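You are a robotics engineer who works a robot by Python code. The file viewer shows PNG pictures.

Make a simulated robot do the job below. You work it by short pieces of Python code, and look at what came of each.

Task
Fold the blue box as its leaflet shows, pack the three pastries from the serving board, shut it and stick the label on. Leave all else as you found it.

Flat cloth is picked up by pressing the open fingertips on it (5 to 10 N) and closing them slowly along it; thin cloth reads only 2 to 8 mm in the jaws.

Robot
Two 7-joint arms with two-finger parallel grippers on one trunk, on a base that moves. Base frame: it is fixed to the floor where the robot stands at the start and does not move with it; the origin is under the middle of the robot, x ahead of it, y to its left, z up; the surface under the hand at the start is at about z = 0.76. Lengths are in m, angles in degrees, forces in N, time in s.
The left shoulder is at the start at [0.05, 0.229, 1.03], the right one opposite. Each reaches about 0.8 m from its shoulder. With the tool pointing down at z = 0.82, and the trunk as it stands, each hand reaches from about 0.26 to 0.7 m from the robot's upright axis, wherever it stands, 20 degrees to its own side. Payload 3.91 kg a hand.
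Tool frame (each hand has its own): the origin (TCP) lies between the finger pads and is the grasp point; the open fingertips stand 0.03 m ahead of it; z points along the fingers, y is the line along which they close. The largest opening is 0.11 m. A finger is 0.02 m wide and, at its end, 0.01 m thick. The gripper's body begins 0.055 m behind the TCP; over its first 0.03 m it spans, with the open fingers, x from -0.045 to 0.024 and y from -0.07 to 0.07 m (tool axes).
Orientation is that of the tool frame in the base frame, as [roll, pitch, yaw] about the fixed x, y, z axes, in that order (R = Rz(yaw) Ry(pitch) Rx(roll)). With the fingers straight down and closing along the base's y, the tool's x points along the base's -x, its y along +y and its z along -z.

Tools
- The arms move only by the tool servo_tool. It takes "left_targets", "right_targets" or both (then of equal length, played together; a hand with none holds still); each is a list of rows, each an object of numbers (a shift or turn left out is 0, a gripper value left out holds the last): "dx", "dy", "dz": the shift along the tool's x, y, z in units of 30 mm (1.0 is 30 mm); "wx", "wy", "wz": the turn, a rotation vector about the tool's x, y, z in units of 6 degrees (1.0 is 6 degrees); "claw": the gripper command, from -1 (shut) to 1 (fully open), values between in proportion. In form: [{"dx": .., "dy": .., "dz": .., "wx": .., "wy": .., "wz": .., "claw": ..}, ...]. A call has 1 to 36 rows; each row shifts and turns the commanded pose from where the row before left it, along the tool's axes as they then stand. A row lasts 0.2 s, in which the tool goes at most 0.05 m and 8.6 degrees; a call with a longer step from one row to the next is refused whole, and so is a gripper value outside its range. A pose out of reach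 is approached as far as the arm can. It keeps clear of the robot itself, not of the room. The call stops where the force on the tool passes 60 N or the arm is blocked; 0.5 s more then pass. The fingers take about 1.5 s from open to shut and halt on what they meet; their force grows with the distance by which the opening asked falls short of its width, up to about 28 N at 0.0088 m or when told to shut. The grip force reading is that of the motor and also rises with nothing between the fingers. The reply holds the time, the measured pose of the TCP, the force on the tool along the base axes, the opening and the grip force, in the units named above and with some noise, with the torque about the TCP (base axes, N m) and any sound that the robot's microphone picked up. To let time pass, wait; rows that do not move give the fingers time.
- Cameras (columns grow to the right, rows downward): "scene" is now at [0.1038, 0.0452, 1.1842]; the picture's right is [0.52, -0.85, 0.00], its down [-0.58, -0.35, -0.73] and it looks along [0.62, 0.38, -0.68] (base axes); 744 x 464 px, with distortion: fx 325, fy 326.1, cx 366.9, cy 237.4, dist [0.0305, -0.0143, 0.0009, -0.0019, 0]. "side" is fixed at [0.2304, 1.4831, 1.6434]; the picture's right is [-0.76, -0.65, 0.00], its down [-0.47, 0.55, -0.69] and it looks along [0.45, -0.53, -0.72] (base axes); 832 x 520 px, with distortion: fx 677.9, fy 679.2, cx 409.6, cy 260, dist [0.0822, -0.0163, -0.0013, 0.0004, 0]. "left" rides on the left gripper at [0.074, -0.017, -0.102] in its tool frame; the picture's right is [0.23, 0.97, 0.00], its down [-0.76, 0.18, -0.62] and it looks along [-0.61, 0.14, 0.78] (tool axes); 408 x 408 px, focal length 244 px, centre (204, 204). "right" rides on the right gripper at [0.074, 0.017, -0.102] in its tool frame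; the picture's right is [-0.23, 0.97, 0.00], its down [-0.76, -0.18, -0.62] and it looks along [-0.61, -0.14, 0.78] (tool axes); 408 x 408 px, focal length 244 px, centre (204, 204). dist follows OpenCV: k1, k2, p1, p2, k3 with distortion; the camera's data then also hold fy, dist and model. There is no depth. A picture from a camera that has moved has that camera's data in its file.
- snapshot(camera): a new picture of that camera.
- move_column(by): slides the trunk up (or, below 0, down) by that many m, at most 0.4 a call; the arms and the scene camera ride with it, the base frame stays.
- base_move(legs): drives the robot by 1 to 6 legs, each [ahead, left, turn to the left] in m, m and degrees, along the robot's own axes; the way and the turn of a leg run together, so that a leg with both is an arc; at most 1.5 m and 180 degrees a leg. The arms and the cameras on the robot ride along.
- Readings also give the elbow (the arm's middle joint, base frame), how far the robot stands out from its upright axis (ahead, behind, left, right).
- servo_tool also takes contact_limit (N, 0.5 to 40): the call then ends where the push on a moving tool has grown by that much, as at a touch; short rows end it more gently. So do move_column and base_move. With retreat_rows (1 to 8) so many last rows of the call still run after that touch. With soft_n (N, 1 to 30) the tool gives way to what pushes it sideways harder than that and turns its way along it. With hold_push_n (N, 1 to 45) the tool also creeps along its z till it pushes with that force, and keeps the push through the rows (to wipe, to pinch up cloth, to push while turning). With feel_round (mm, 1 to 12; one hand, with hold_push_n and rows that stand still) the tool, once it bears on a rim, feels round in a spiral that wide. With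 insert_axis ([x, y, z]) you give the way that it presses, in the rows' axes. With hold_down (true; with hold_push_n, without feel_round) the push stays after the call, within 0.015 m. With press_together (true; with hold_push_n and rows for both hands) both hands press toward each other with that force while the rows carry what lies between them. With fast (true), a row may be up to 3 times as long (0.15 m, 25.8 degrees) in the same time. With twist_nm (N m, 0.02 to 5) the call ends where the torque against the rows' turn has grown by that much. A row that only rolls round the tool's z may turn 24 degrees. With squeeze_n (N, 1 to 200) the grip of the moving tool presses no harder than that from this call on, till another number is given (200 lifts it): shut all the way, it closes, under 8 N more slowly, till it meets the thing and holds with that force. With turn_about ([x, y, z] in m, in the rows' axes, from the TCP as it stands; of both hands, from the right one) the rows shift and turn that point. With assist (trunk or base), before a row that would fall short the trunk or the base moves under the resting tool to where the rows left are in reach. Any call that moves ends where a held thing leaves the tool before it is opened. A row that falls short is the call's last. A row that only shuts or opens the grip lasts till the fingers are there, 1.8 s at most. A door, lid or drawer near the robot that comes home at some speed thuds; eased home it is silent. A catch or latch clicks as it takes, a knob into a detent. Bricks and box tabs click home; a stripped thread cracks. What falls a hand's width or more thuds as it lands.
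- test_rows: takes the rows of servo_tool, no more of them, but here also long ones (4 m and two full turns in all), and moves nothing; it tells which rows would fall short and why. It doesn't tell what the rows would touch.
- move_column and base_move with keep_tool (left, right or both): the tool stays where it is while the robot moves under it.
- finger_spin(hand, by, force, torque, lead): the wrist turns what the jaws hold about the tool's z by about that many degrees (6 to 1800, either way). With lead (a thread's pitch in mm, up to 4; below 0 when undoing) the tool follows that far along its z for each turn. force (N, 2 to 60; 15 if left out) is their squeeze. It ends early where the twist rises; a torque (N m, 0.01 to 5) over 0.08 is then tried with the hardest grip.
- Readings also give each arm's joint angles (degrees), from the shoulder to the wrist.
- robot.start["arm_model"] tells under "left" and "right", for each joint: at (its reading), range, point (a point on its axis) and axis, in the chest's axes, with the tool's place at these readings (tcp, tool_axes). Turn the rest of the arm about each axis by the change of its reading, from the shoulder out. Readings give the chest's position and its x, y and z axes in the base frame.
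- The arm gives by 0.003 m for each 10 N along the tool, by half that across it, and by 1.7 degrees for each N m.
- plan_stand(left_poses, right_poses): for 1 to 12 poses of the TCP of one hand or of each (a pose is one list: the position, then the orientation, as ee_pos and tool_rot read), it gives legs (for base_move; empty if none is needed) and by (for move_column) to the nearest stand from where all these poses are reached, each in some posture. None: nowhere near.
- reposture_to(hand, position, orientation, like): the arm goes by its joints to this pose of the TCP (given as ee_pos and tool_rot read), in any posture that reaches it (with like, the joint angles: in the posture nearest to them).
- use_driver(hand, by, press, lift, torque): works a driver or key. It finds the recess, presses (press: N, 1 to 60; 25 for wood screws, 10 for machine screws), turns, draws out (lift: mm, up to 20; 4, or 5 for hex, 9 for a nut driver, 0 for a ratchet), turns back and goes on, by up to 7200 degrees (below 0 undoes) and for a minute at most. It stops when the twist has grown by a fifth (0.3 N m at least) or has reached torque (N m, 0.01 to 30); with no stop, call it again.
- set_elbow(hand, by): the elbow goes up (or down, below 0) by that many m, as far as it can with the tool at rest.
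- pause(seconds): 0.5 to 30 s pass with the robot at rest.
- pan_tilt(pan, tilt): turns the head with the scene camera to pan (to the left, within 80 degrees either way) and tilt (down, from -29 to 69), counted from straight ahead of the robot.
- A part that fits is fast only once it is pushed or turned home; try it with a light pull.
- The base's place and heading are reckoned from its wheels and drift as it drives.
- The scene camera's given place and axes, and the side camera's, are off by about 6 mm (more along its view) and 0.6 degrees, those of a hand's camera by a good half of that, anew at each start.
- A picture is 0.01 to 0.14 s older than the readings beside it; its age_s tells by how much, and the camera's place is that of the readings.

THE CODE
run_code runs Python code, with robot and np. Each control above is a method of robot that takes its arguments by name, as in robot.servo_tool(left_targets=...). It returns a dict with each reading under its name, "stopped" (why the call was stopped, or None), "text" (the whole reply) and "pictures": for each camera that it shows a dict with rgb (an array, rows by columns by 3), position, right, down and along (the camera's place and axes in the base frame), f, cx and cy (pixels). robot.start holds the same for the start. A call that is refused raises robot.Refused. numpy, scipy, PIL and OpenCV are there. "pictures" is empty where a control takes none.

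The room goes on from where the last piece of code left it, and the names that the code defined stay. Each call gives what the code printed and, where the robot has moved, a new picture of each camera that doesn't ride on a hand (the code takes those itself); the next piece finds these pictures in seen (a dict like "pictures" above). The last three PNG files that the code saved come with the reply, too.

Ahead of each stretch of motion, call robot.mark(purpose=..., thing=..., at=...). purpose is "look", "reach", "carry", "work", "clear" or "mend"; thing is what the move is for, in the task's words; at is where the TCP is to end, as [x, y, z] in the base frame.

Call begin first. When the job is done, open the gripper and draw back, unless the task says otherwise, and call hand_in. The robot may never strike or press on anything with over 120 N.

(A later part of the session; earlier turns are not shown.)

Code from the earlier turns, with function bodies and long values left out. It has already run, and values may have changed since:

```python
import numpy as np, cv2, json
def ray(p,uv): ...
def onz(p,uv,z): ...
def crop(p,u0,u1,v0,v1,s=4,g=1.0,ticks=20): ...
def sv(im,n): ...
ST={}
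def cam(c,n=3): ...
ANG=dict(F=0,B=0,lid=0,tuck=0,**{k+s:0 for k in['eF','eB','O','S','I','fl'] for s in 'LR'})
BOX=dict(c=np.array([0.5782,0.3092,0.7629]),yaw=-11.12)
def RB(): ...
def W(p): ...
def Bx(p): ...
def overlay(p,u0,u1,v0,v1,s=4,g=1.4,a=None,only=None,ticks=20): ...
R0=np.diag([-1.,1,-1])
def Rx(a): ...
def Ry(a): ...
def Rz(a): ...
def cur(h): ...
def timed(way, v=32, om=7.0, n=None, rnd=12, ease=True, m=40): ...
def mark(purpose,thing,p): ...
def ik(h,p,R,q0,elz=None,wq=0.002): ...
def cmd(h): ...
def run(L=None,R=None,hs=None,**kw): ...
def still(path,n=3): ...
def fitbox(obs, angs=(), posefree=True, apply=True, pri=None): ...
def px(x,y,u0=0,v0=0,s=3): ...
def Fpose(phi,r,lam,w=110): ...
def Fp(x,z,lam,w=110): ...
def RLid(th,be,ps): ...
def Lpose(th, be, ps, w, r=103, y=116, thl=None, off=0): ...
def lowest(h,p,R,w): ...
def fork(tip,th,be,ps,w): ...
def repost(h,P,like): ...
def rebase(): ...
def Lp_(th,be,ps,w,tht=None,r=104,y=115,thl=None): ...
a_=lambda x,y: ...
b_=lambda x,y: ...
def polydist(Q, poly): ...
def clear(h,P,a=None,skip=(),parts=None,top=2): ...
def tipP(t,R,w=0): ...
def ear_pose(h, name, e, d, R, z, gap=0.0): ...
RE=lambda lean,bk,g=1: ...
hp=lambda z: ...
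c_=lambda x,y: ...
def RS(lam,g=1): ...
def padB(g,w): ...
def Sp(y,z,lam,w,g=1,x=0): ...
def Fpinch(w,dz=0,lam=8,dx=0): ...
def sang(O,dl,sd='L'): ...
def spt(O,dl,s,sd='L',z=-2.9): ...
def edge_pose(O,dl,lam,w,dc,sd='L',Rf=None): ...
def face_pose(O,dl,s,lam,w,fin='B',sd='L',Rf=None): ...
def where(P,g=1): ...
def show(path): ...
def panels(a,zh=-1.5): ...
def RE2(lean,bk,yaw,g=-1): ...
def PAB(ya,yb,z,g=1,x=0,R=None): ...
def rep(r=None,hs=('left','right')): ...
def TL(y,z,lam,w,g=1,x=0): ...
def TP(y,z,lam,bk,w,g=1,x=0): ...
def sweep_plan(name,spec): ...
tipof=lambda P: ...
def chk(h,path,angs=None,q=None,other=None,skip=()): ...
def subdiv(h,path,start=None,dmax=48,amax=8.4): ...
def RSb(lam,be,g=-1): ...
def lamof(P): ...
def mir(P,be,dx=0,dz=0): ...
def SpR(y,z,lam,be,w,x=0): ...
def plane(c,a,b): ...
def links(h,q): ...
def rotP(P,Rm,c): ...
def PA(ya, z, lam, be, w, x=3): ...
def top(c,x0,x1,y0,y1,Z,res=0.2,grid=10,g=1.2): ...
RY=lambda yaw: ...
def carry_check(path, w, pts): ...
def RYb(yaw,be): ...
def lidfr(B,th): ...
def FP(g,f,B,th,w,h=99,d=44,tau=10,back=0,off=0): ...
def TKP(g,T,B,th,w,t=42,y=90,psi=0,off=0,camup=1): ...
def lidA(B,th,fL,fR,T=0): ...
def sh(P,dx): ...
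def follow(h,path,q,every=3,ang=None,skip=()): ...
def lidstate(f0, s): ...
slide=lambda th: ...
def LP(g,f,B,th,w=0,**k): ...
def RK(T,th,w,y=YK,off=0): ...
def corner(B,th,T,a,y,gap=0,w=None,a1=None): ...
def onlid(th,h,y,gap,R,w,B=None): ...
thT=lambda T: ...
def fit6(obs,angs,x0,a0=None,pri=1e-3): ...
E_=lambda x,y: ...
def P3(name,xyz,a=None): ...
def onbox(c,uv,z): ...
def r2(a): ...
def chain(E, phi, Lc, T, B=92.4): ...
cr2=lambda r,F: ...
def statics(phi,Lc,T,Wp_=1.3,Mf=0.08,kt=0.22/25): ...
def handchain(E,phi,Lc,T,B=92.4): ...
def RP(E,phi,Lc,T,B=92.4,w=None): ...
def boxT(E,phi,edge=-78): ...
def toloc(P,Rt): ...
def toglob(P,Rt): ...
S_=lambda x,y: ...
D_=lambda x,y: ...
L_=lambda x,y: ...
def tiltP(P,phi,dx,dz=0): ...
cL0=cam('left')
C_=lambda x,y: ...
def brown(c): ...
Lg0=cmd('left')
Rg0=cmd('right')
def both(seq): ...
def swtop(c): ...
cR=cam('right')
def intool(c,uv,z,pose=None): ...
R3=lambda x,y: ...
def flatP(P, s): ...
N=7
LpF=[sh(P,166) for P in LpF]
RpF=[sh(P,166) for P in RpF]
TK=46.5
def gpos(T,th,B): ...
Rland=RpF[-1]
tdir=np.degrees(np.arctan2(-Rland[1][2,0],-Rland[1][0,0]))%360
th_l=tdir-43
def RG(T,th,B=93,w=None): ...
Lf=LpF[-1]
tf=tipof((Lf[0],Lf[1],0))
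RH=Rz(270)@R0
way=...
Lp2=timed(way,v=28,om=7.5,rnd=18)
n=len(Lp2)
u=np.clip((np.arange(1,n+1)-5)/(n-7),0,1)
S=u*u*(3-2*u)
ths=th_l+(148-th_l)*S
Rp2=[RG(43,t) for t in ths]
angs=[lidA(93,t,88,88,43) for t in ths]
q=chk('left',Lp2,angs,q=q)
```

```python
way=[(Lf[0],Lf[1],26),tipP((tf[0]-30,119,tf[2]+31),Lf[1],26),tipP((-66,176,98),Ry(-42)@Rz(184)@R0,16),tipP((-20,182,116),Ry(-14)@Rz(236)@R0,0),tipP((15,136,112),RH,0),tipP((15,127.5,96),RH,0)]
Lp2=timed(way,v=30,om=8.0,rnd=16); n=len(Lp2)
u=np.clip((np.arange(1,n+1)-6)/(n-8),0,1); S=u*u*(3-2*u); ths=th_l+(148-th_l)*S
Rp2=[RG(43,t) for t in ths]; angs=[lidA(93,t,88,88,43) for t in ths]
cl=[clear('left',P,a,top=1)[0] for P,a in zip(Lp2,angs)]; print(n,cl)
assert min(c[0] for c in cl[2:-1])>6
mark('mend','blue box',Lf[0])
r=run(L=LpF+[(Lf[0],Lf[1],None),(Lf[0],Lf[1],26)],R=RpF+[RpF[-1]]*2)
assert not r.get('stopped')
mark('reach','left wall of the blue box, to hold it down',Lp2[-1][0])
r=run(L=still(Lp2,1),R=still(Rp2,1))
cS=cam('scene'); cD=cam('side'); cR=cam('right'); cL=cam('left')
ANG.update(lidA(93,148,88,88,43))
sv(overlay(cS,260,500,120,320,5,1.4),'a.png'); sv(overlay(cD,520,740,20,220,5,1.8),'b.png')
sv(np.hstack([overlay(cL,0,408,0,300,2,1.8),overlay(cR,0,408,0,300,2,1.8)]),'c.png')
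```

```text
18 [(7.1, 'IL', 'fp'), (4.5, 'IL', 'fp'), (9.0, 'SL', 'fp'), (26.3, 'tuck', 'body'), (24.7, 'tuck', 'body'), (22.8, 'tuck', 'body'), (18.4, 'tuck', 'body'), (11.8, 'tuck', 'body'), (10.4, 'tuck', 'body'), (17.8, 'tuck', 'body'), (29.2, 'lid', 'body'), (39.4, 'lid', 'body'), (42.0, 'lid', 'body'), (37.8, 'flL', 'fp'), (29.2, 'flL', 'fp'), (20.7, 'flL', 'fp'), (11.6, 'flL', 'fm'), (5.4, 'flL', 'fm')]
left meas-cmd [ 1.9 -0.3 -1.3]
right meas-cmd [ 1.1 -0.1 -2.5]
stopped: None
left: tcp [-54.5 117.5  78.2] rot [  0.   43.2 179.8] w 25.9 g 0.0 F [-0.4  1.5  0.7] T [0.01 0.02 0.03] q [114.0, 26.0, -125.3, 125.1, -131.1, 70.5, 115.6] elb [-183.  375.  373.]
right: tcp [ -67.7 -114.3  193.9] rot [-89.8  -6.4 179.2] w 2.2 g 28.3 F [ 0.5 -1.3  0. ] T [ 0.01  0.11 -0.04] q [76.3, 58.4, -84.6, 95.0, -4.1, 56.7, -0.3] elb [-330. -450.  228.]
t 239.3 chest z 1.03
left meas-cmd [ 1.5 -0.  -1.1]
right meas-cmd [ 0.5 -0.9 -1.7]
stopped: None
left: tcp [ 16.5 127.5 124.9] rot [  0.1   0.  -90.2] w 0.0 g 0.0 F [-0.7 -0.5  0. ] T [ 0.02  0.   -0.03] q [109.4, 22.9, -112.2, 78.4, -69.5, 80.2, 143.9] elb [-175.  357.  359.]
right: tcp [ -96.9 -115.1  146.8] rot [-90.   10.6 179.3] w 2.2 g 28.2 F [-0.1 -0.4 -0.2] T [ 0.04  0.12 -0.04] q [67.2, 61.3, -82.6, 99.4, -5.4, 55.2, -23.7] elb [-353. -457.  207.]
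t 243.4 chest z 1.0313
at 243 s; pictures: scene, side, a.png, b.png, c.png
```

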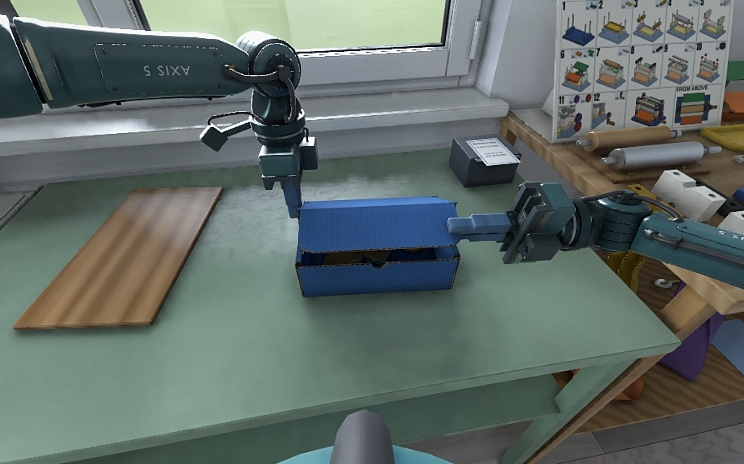

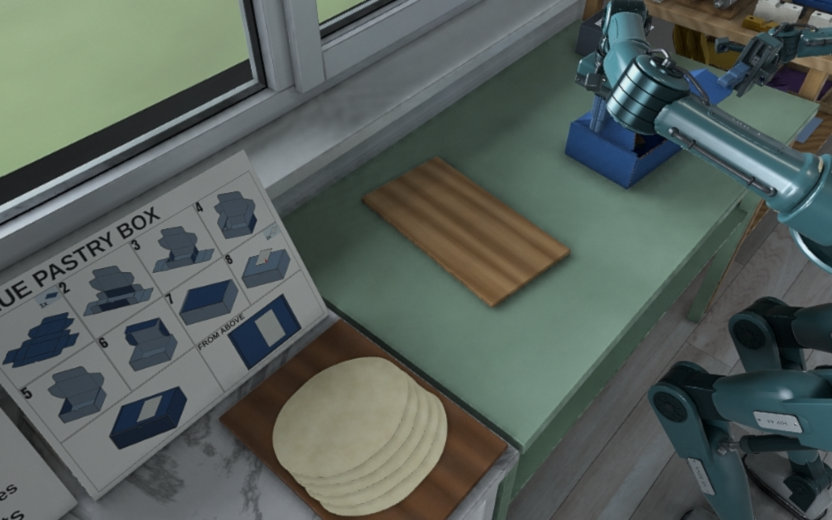

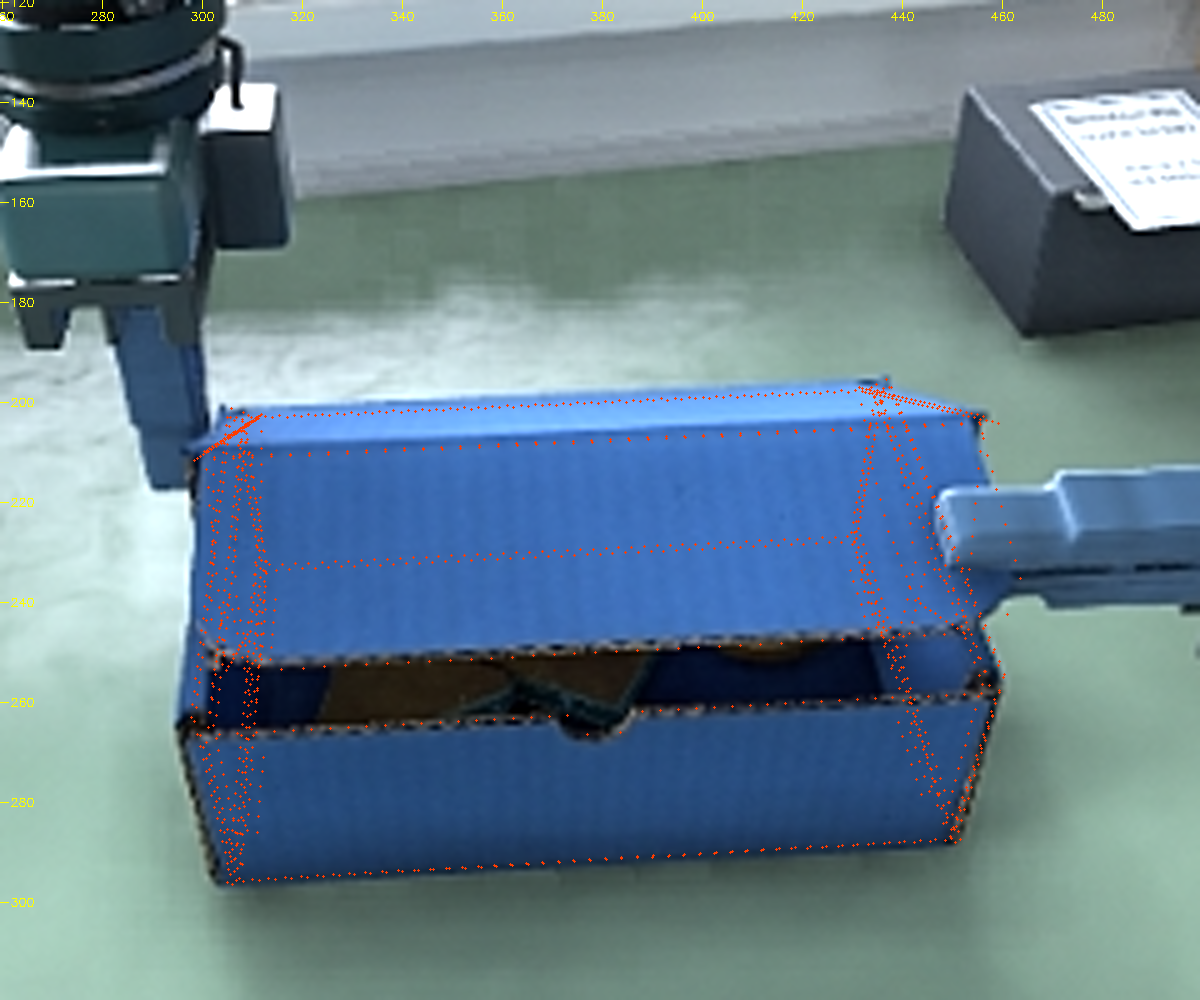

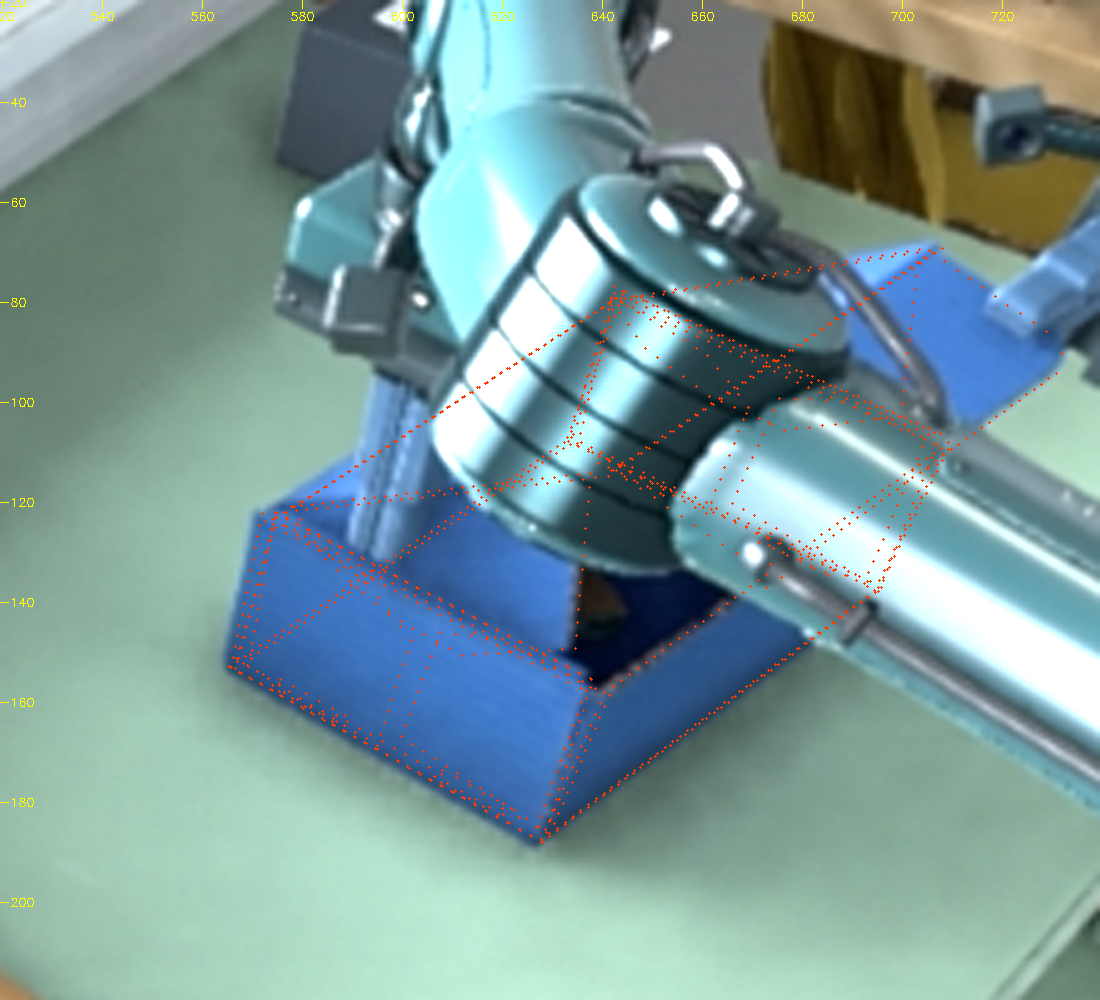

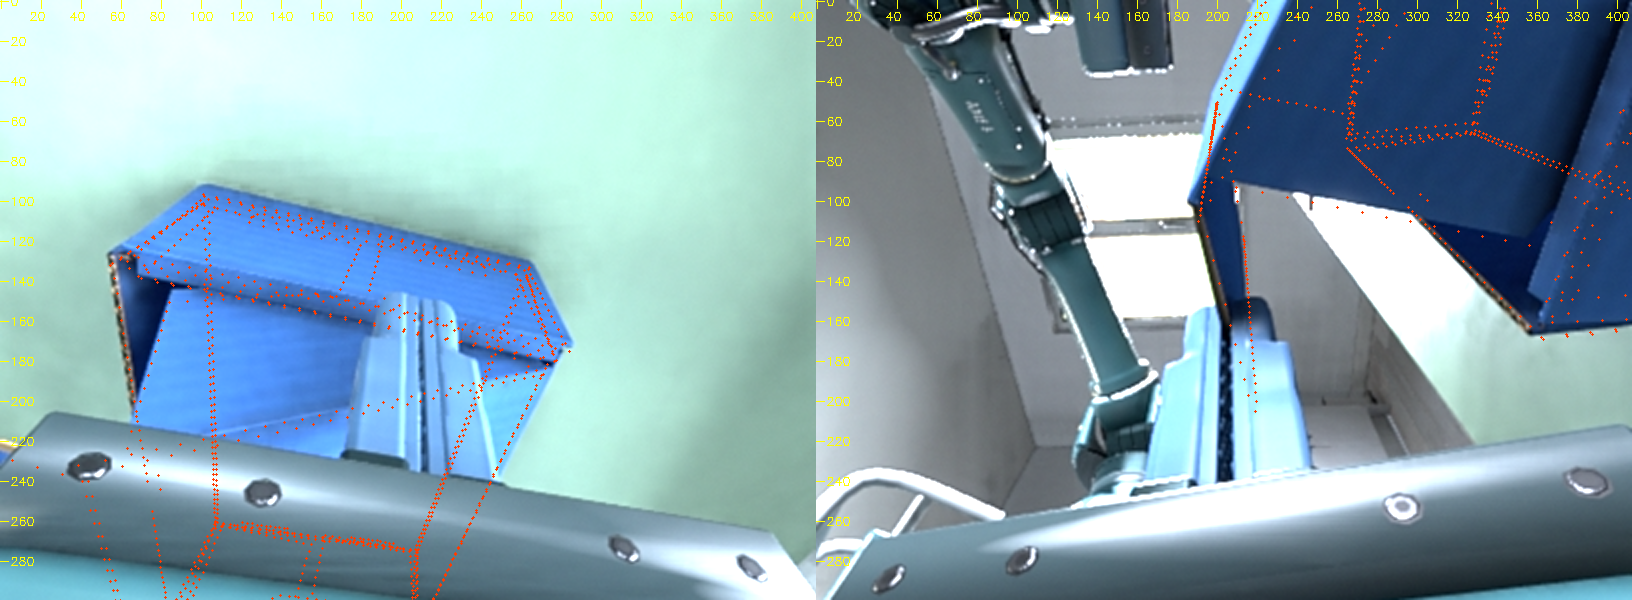

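```python
sv(crop(cL,30,300,70,250,5,1.5),'a.png'); sv(crop(cR,170,408,40,200,6,2.2),'b.png')
```

```text
at 243 s; pictures: a.png, b.png
```

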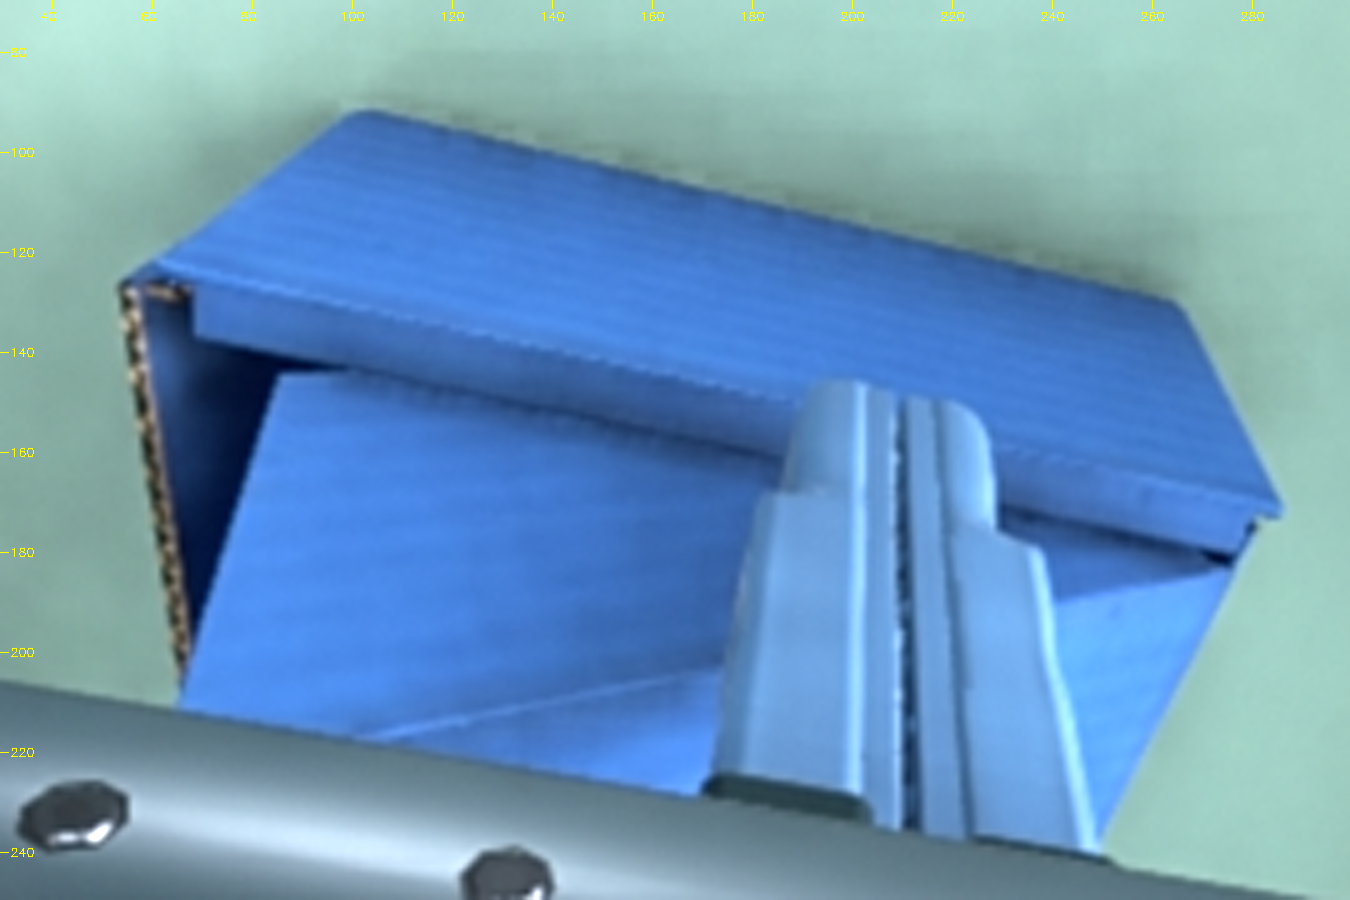

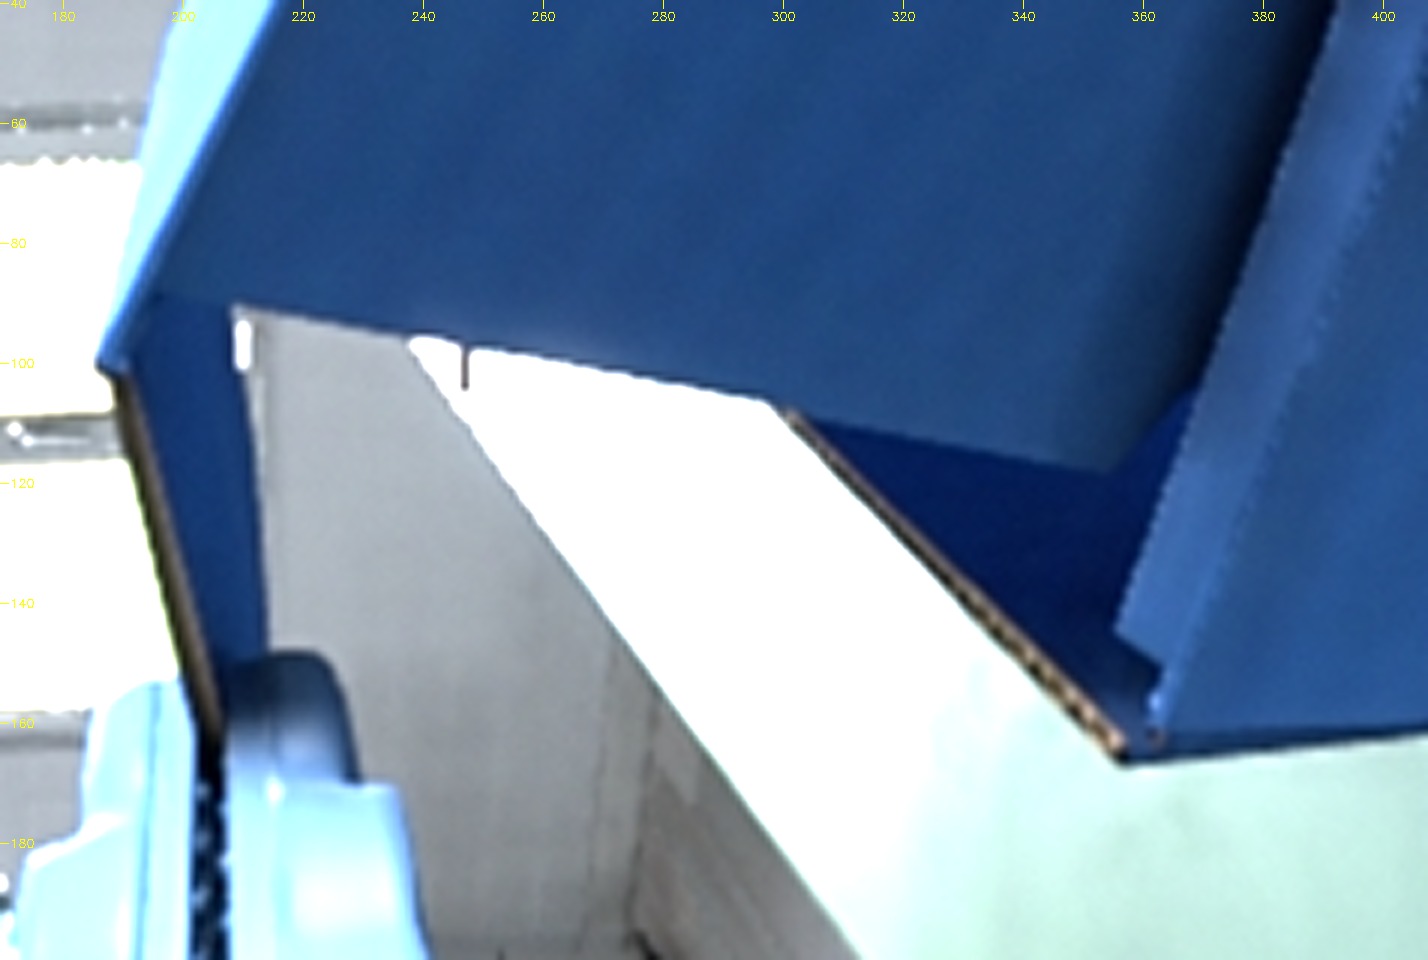

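```python
L_=lambda x,y:px(x,y,30,70,5); R_=lambda x,y:px(x,y,170,40,6); S_=lambda x,y:px(x,y,260,120,5)
obs=[(cL,L_(360,110),'OL',(-77,120,-3)),(cL,L_(1178,300),'OL',(77,120,-3)),(cL,L_(157,262),'OL',(-77,197,-3)),(cL,L_(1285,515),'OL',(77,197,-3)),(cL,L_(195,337),'SL',(-74,204,-3)),(cL,L_(127,287),'F',(-154,118,-1.5)),(cL,L_(282,374),'flL',(272,177,-3)),(cL,L_(1228,567),'lid',(154,110,-3)),
(cR,R_(105,365),'lid',(304,-110,-1.5),3),(cR,R_(1112,472),'flR',(272,-177,-3),2),(cR,R_(1120,755),'F',(-154,-118,-1.5),2),(cR,R_(1113,630),'SR',(-74,-204,-3),2),(cR,R_(1165,730),'OR',(-77,-197,-3),2),
(cS,S_(217,883),'F',(-77,120,-3)),(cS,S_(958,843),'F',(-77,-120,-3)),(cS,S_(195,447),'lid',(304,110,-3)),(cS,S_(988,413),'lid',(304,-110,-3))]
(Rm,tm),aT=fit6(obs,('F','B','lid','flL','flR'),np.array([0,0,0,0,0,0,85,93,55,88,88.]))
fitbox(obs,('F','B','lid','flL','flR'))
rep(); print(BOX)
for nm,uv,z in(('OL top f',(157,262),78),('OL top r',(1285,515),78),('SL in',(195,337),79),('SL in r',(1228,560),79)):
    print(nm,np.round(Bx(onz(cL,[L_(*uv)],BOX['c'][2]+z/1000)[0]),1))
```

```text
t [-0.2  2.   0.6] yaw,pitch,roll [-0.1 -0.4 -0.2] {'F': np.float64(86.2), 'B': np.float64(92.5), 'lid': np.float64(55.9), 'flL': np.float64(88.5), 'flR': np.float64(90.2)} res [-0.1  0.5  0.2 -0.1  1.3  1.   0.9 -3.3 -0.8  0.4 -0.   1.1 -0.5  0.   2.3  0.7  0.3  1.8 -0.4  0.5  0.1  0.4 -0.1  1.3  0.9  0.1  0.7  1.  -0.5
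  0.3 -2.1  0.3  0.1 -0.5]
shift [-0.1  2.2 -0.1] {'F': np.float64(86.2), 'B': np.float64(92.3), 'lid': np.float64(55.8), 'flL': np.float64(88.3), 'flR': np.float64(90.6)} res [ 0.3  0.1  0.5 -0.1  1.3  0.4  0.6 -3.2 -0.9 -0.1  0.   0.5 -0.7  0.   2.3  1.   0.4  1.9 -0.3  0.4  1.4  0.7  1.2  1.7  2.3  0.5  0.6  1.2 -0.8
  0.8 -2.   0.   0.3 -0.3]
left: tcp [ 16.4 125.3 124.9] rot [  0.1   0.  -90.1] w 0.0 g 0.0 F [-0.7 -0.5  0. ] T [ 0.02  0.   -0.03] q [109.4, 22.9, -112.2, 78.4, -69.5, 80.2, 143.9] elb [-176.  354.  359.]
right: tcp [ -96.5 -117.5  146.8] rot [-90.   10.6 179.4] w 2.2 g 28.2 F [-0.1 -0.4 -0.2] T [ 0.04  0.12 -0.04] q [67.2, 61.3, -82.6, 99.4, -5.4, 55.2, -23.7] elb [-351. -460.  207.]
t 243.4 chest z 1.0313
{'c': array([0.6313, 0.2919, 0.7624]), 'yaw': np.float64(-7.025583544410355)}
OL top f [-76.5 124.   78. ]
OL top r [ 76.4 121.4  78. ]
SL in [-72.5 115.3  79. ]
SL in r [ 71.  112.9  79. ]
at 243 s; pictures: none, as the robot has not moved
```

```python
Rl2=cmd('right'); tdir2=np.degrees(np.arctan2(-Rl2[1][2,0],-Rl2[1][0,0]))%360; T2=tdir2-148.1; print(tdir2,T2)
def RG(T,th,B=92.3,w=None,dy=0): return (Rl2[0]+gpos(T,th,B)-gpos(T2,148.1,92.3)+np.array([0,dy,0]),Ry(-(th+T-tdir2))@Rl2[1],w)
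lp=cmd('left'); t0=tipof((lp[0],lp[1],0)); print(t0)
Lp=[tipP((t0[0],124.8,z),lp[1],None) for z in(90,83,79,76,73)]
mark('work','blue box, held down by its left wall',Lp[-1][0])
r=run(L=still(Lp,2))
Fz=(RB().T@np.array(ST['left_ft_force']))[2]; print('Fz',Fz)
N=12; u=np.arange(1,N+1)/N; S=u*u*(3-2*u)
Rp=[RG(T2+(97-T2)*s,148.1+2.5*s*s) for s in S]
follow('right',Rp,ST['right_joint angles'])
if abs(Fz)>9 and not r.get('stopped'):
    mark('work','tuck flap of the lid',Rp[-1][0])
    r=run(R=still(Rp,2),hs=('left','right'))
    cS=cam('scene'); cR=cam('right'); cL=cam('left')
    ANG.update(lid=150.6-92.3,tuck=97)
    sv(crop(cS,260,500,150,320,5,1.4),'a.png'); sv(crop(cL,0,300,60,260,4,1.6),'b.png'); sv(crop(cR,130,408,0,260,4,2.0),'c.png')
```

```text
190.99989214176594 42.899892141765946
[ 14.8536 125.3511  96.    ]
left meas-cmd [ 1.5 -0.5  6.5]
stopped: None
left: tcp [ 16.3 124.3 109.5] rot [  0.2  -0.3 -90.2] w 0.0 g 0.0 F [-1.7  0.1 10.9] T [-0.08  0.1  -0.01] q [108.6, 22.6, -114.1, 78.9, -69.5, 77.3, 144.0] elb [-171.  356.  354.]
t 244.8 chest z 1.0325
Fz 11.000000000000002
  right 0 [-97. -87. 148.] [ 67.  61. -82.  99.  -6.  56. -25.] 0.0 [-350. -459.  206.]
  right 3 [-94. -87. 137.] [ 64.  60. -80.  97.  -7.  56. -38.] 0.0 [-349. -456.  196.]
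  right 6 [-85. -87. 122.] [ 59.  57. -75.  94. -10.  58. -58.] 0.0 [-344. -448.  180.]
  right 9 [-75. -87. 111.] [ 56.  54. -72.  90. -13.  60. -74.] 0.0 [-339. -440.  167.]
  right 11 [-72. -87. 109.] [ 56.  54. -71.  89. -14.  60. -78.] 0.0 [-337. -438.  163.]
right meas-cmd [-1.1 -0.5 -0.9]
stopped: None
left: tcp [ 16.4 124.4 109.5] rot [  0.3  -0.4 -90.3] w 0.0 g 0.1 F [-0.5 -0.5  9.8] T [-0.11  0.05 -0.04] q [108.8, 22.6, -114.0, 78.8, -69.4, 77.5, 143.9] elb [-174.  352.  355.]
right: tcp [ -73.5 -117.1  107.8] rot [-91.1  67.4 178.8] w 2.2 g 28.0 F [-1.9  0.5  1.2] T [0.09 0.11 0.03] q [55.8, 54.1, -70.9, 89.5, -13.6, 60.5, -78.3] elb [-339. -442.  163.]
t 247.7 chest z 1.0288
at 248 s; pictures: scene, side, a.png, b.png, c.png
```

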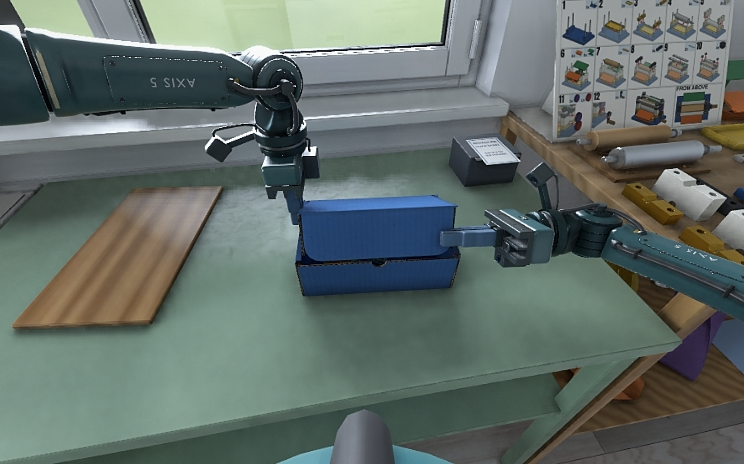

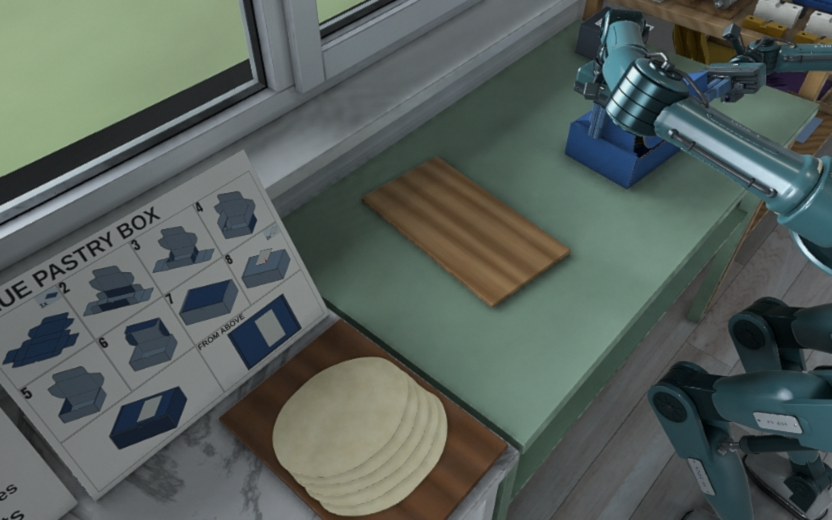

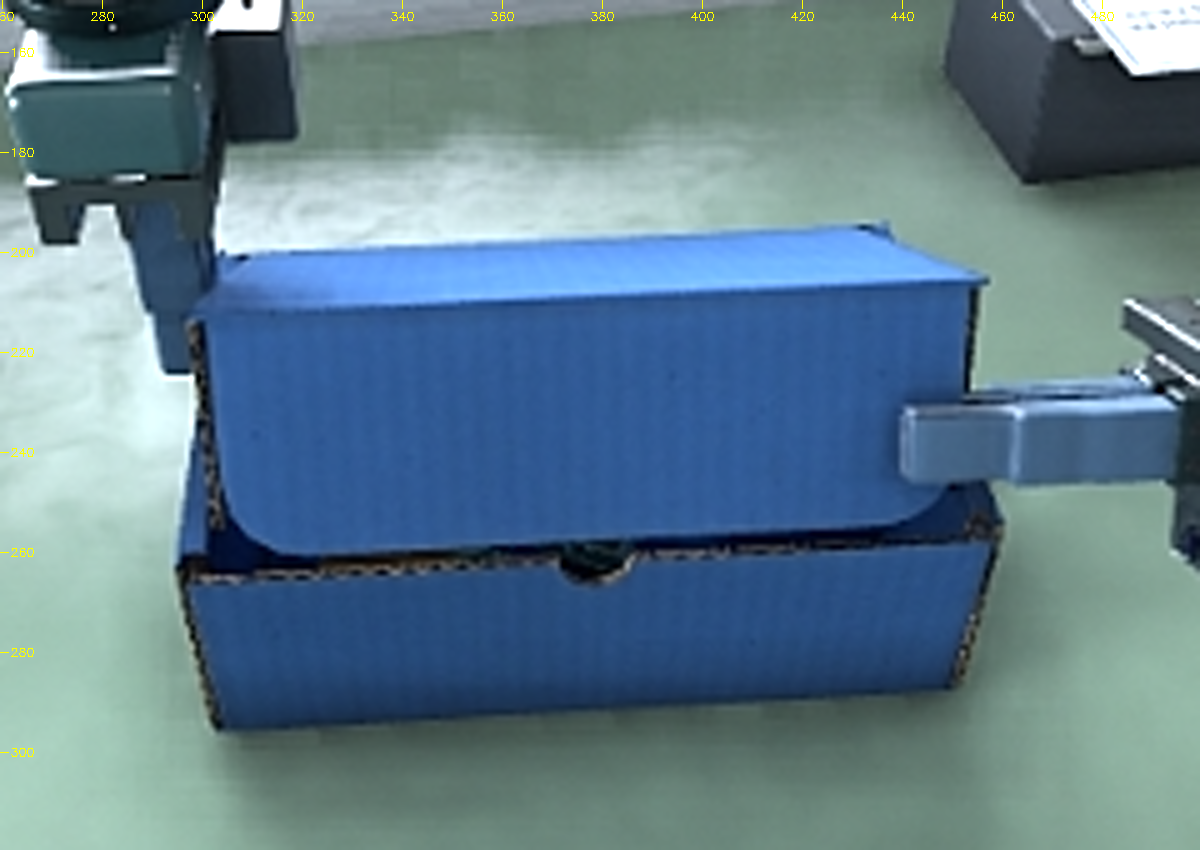

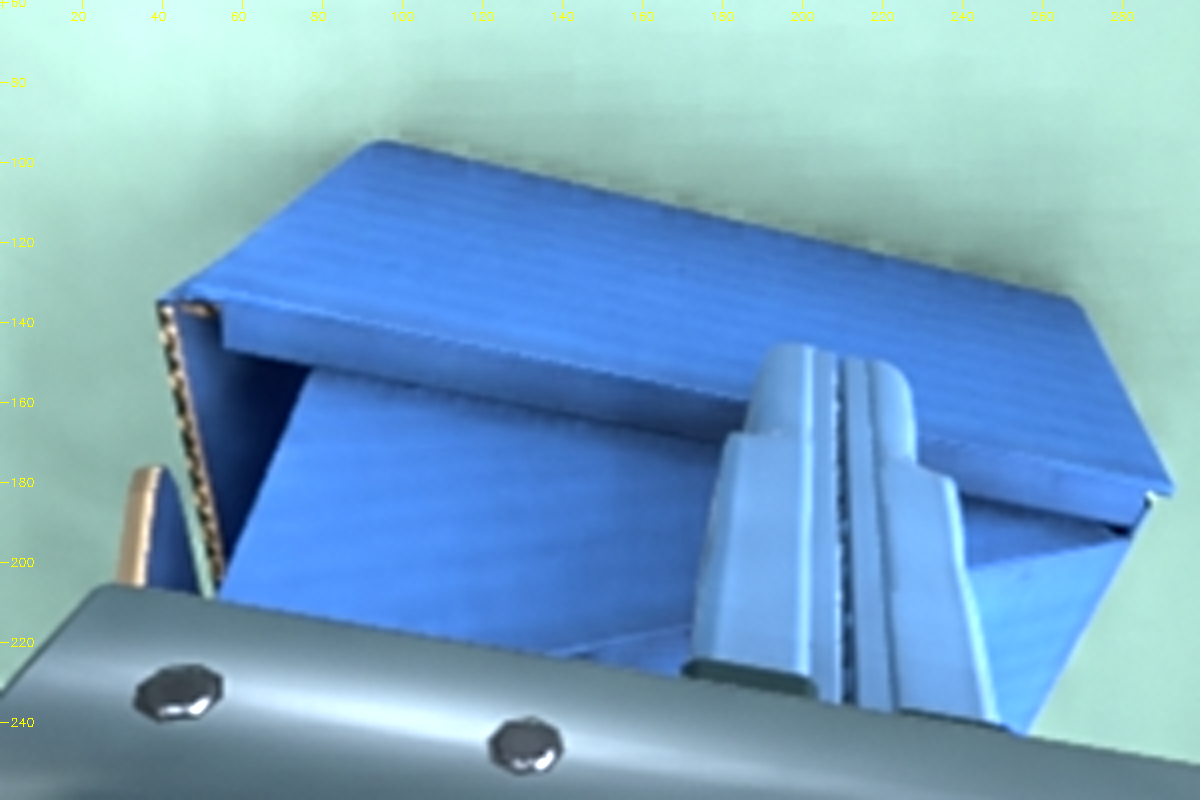

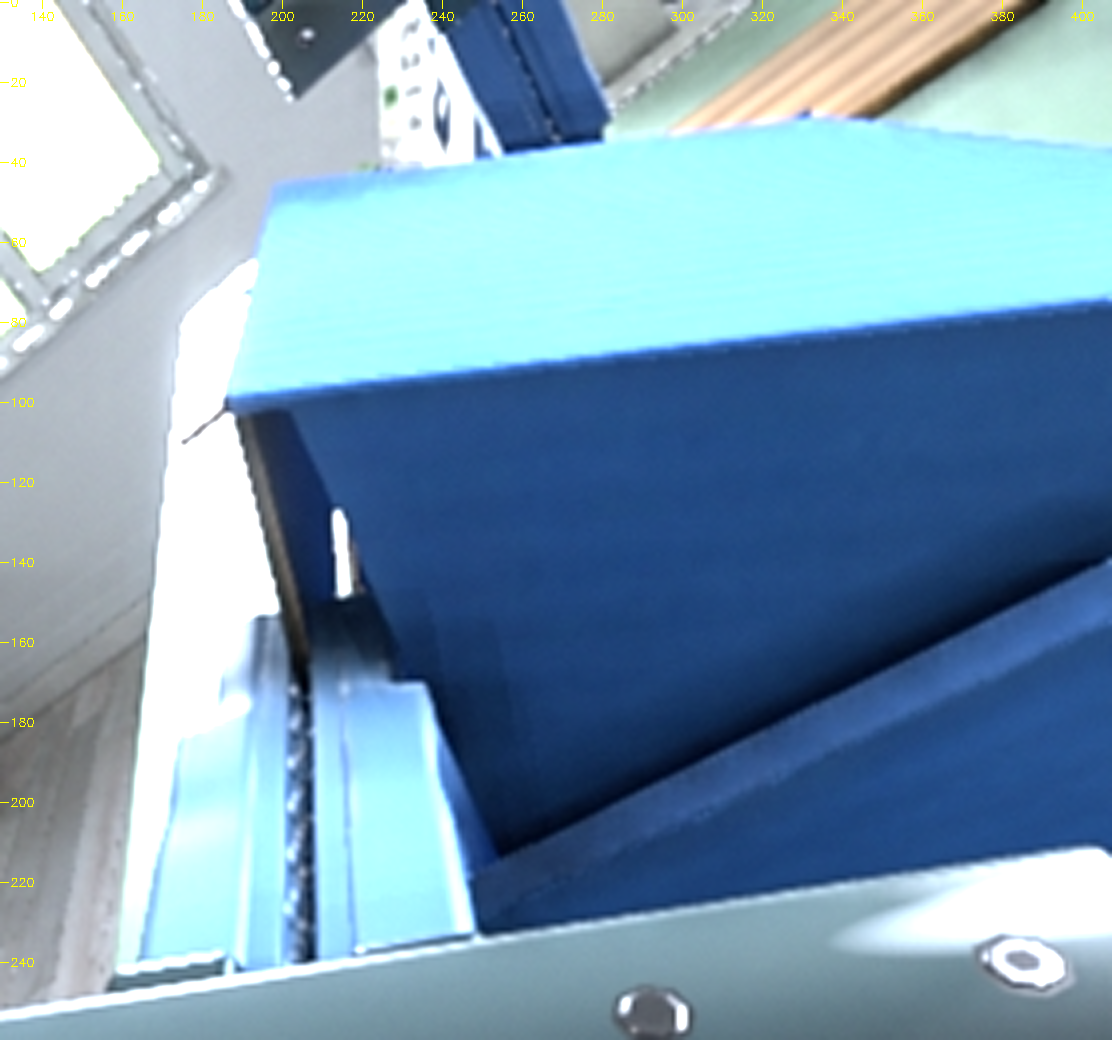

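```python
sv(crop(cL,15,75,120,220,12,1.6),'b.png'); sv(crop(cS,290,345,245,275,20,1.6),'a.png'); sv(crop(cS,415,470,235,270,20,1.6),'c.png')
R4=lambda x,y:px(x,y,130,0,4)
for nm,uv in(('lid corner',(230,403)),('flap edge top',(292,408)),('flap edge',(392,635)),('flap edge low',(497,855)),('step',(427,683)),('thin back',(392,680)),('tuck edge',(300,665))):
    print(nm,[np.round(intool(cR,[R4(*uv)],z),1) for z in(3,6,9)])
```

```text
lid corner [array([46.3,  2.7,  3. ]), array([45.5,  2.3,  6. ]), array([44.7,  1.9,  9. ])]
flap edge top [array([44.3,  8.9,  3. ]), array([43.5,  8.7,  6. ]), array([42.7,  8.5,  9. ])]
flap edge [array([15.5, 14.8,  3. ]), array([13.8, 14.8,  6. ]), array([12.2, 14.7,  9. ])]
flap edge low [array([-23.2,  23.9,   3. ]), array([-25.9,  24.1,   6. ]), array([-28.6,  24.3,   9. ])]
step [array([ 7.7, 18.1,  3. ]), array([ 5.9, 18.1,  6. ]), array([ 4.1, 18.1,  9. ])]
thin back [array([ 9.2, 13.8,  3. ]), array([ 7.4, 13.7,  6. ]), array([ 5.6, 13.6,  9. ])]
tuck edge [array([13.9,  2.9,  3. ]), array([12.2,  2.5,  6. ]), array([10.6,  2.1,  9. ])]
at 248 s; pictures: b.png, a.png, c.png
```

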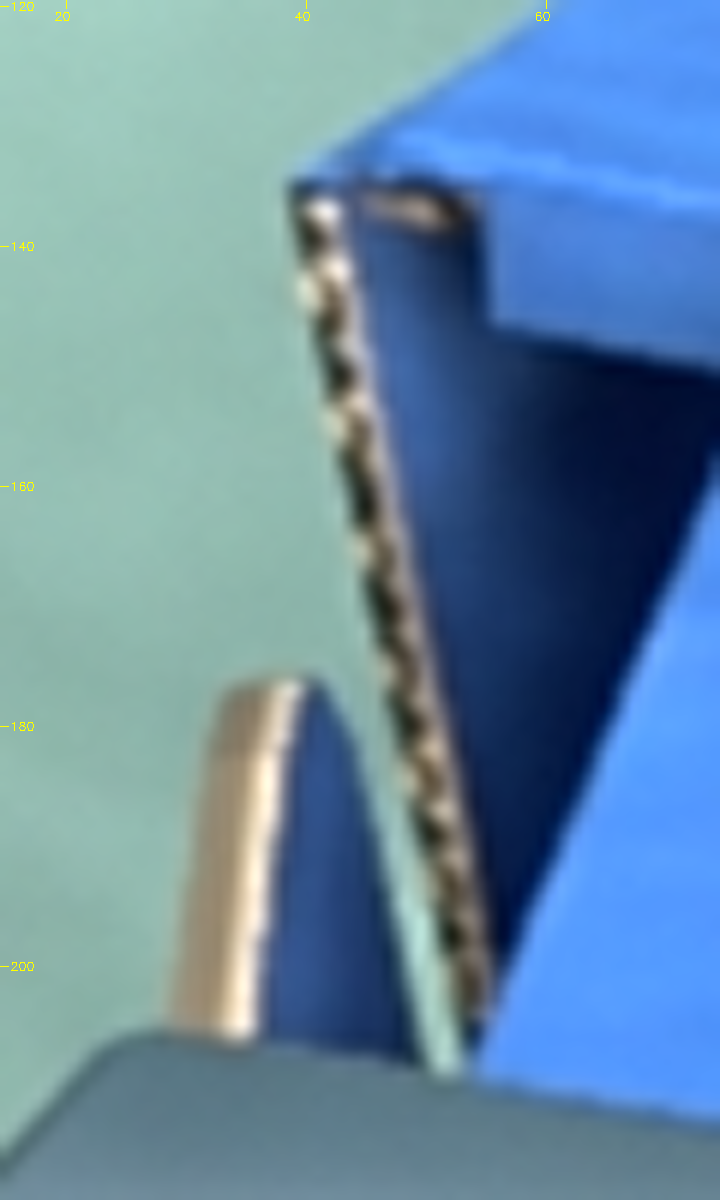

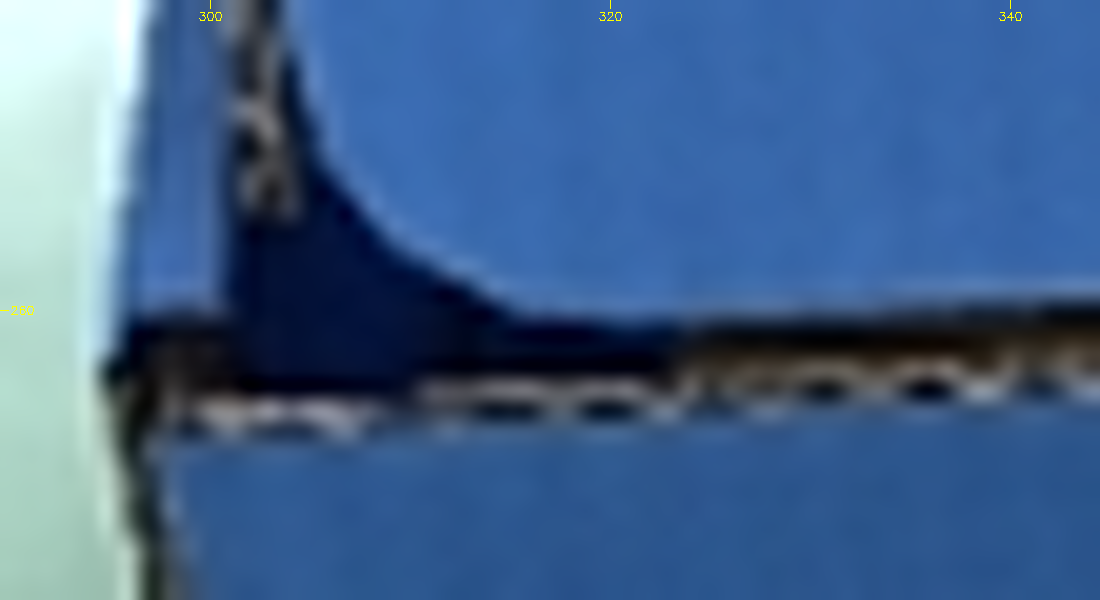

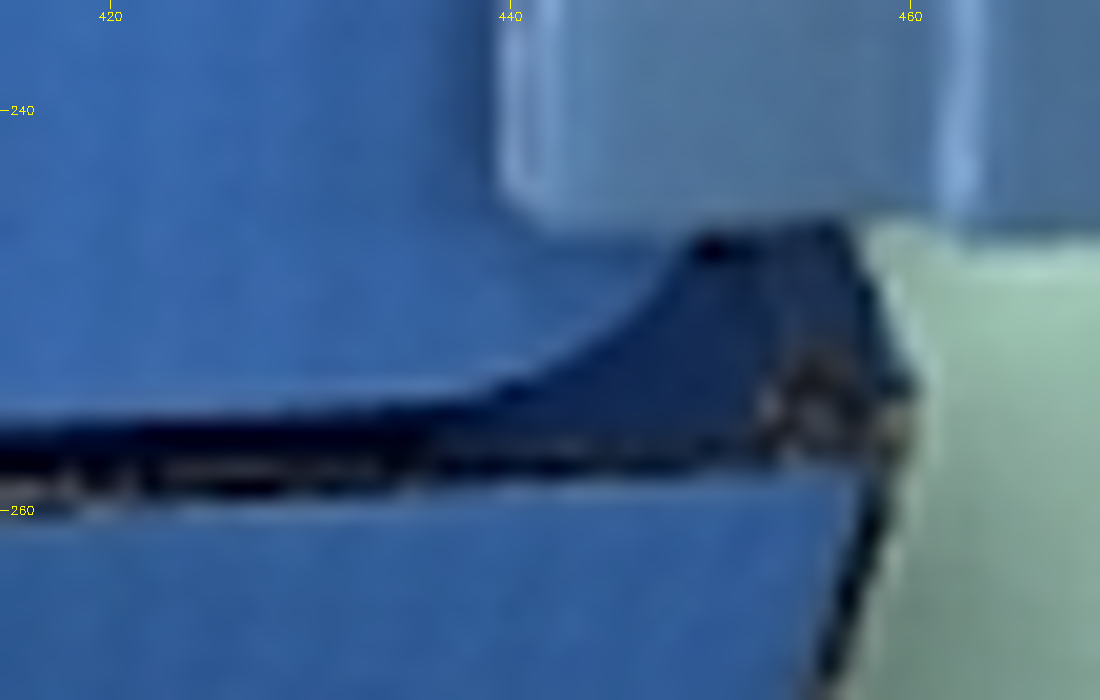

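```python
def l2(c,uv):
    o=Bx(np.array(c['position'])); v=RB().T@ray(c,[uv])[0]; return o[[0,2]],v[[0,2]]
def isect(a,b,offa=(0,0)):
    (o1,v1),(o2,v2)=a,b; o1=o1+np.array(offa); t=np.linalg.solve(np.c_[v1,-v2],o2-o1); return np.round(o1+t[0]*v1,1)
L12=lambda x,y:px(x,y,15,120,12); S20=lambda x,y:px(x,y,290,245,20)
print('wall outer',isect(l2(cL,L12(445,960)),l2(cS,S20(700,422))),isect(l2(cL,L12(292,200)),l2(cS,S20(250,440))))
print('wall inner',isect(l2(cL,L12(495,960)),l2(cS,S20(700,372))),isect(l2(cL,L12(345,200)),l2(cS,S20(250,393))))
for uv in((420,1050),(385,860)):
    print('tuck outer tip',isect(l2(cL,L12(*uv)),l2(cS,S20(700,318)),(-2.6,1.1)))
L_=lambda x,y:px(x,y,0,60,4); S_=lambda x,y:px(x,y,260,150,5)
obs=[(cL,L_(380,140),'OL',(-77,120,-3)),(cL,L_(1075,298),'OL',(77,120,-3)),(cL,L12(385,130),'OL',(-77,197,-3)),(cL,L_(1173,490),'OL',(77,197,-3),3),(cL,L_(224,348),'SL',(-74,204,-3)),(cL,L12(318,195),'F',(-154,118,-1.5)),(cL,L_(1130,535),'lid',(154,110,-3),2),
(cL,L12(295,682),'tuck',(369,97,0),2),(cL,L12(275,760),'tuck',(358,103,0),30),
(cS,S_(219,730),'F',(-77,120,-3)),(cS,S_(955,688),'F',(-77,-120,-3)),(cS,S_(192,317),'lid',(304,110,-3)),(cS,S_(988,279),'lid',(304,-110,-3)),(cS,S20(520,320),'tuck',(374,85,-3)),(cS,px(470,405,415,235,20),'tuck',(374,-85,-3)),(cS,S20(190,420),'F',(-154,118,-1.5),2)]
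fitbox(obs,('F','B','lid','tuck'),apply=False)
```

```text
wall outer [-83.9  73.1] [-83.4  73.2]
wall inner [-80.2  74.4] [-80.   74.6]
tuck outer tip [-83.4  83.4]
tuck outer tip [-83.2  83.1]
shift [ 0.6 -0.2 -0.1] {'F': np.float64(86.5), 'B': np.float64(92.8), 'lid': np.float64(58.0), 'tuck': np.float64(97.1)} res [-0.6 -0.6  0.6 -0.2  1.5 -0.1  0.4 -0.8 -1.  -0.8 -0.1  0.1  0.1  0.7 -0.2  0.6 -0.1 -0.1  0.2  0.3 -0.1  0.6 -1.  -0.3  0.4  0.2  4.3  0.2 -0.4
  0.  -0.7 -0.5]
at 248 s; pictures: none, as the robot has not moved
```

```python
def RG2(T,th,dx=0,w=None,dy=0):
    P=RG(T,th,w=w,dy=dy); return (P[0]+np.array([dx,0,0]),P[1],w)
def tipz(T,th,B=92.8):
    H,u,n=lidfr(B,th); a=np.radians(th+T); return (H+150*u+70*np.array([np.cos(a),0,np.sin(a)]))[[0,2]]
print(tipz(97,150.6),tipz(101,151.8),tipz(101,155.5))
Rp=[RG2(98.3,150.9,1),RG2(99.8,151.3,2.2),RG2(101,151.8,3.5)]
Lp=[tipP((t0[0],124.8,z),lp[1],None) for z in(71,70,70)]
mark('work','tuck flap of the lid',Rp[-1][0])
r=run(L=still(Lp,2),R=still(Rp,2))
cS=cam('scene'); cR=cam('right'); cL=cam('left')
sv(crop(cL,15,75,120,220,12,1.6),'b.png'); sv(np.vstack([crop(cS,290,345,245,275,20,1.6),crop(cS,415,470,240,270,20,1.6)]),'a.png'); sv(crop(cR,130,408,0,260,4,2.0),'c.png')
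```

```text
[-84.1184  84.3254] [-79.6565  79.4212] [-79.5968  69.5462]
left meas-cmd [ 1.5 -0.6  9.1]
right meas-cmd [-2.1 -1.2 -0.3]
stopped: None
left: tcp [ 16.3 124.2 109.1] rot [  0.6  -0.4 -90.1] w 0.0 g 0.0 F [ 0.8  0.5 15.2] T [-0.14 -0.01  0.07] q [108.8, 22.8, -114.0, 79.0, -69.6, 77.2, 144.2] elb [-173.  354.  351.]
right: tcp [ -68.6 -117.8  104.2] rot [-91.2  72.6 179.1] w 2.2 g 27.2 F [-4.  -3.1  2.5] T [0.36 0.05 0.05] q [55.1, 52.8, -69.7, 87.5, -14.8, 61.7, -83.1] elb [-330. -435.  157.]
t 248.8 chest z 1.0288
at 249 s; pictures: scene, side, b.png, a.png, c.png
```

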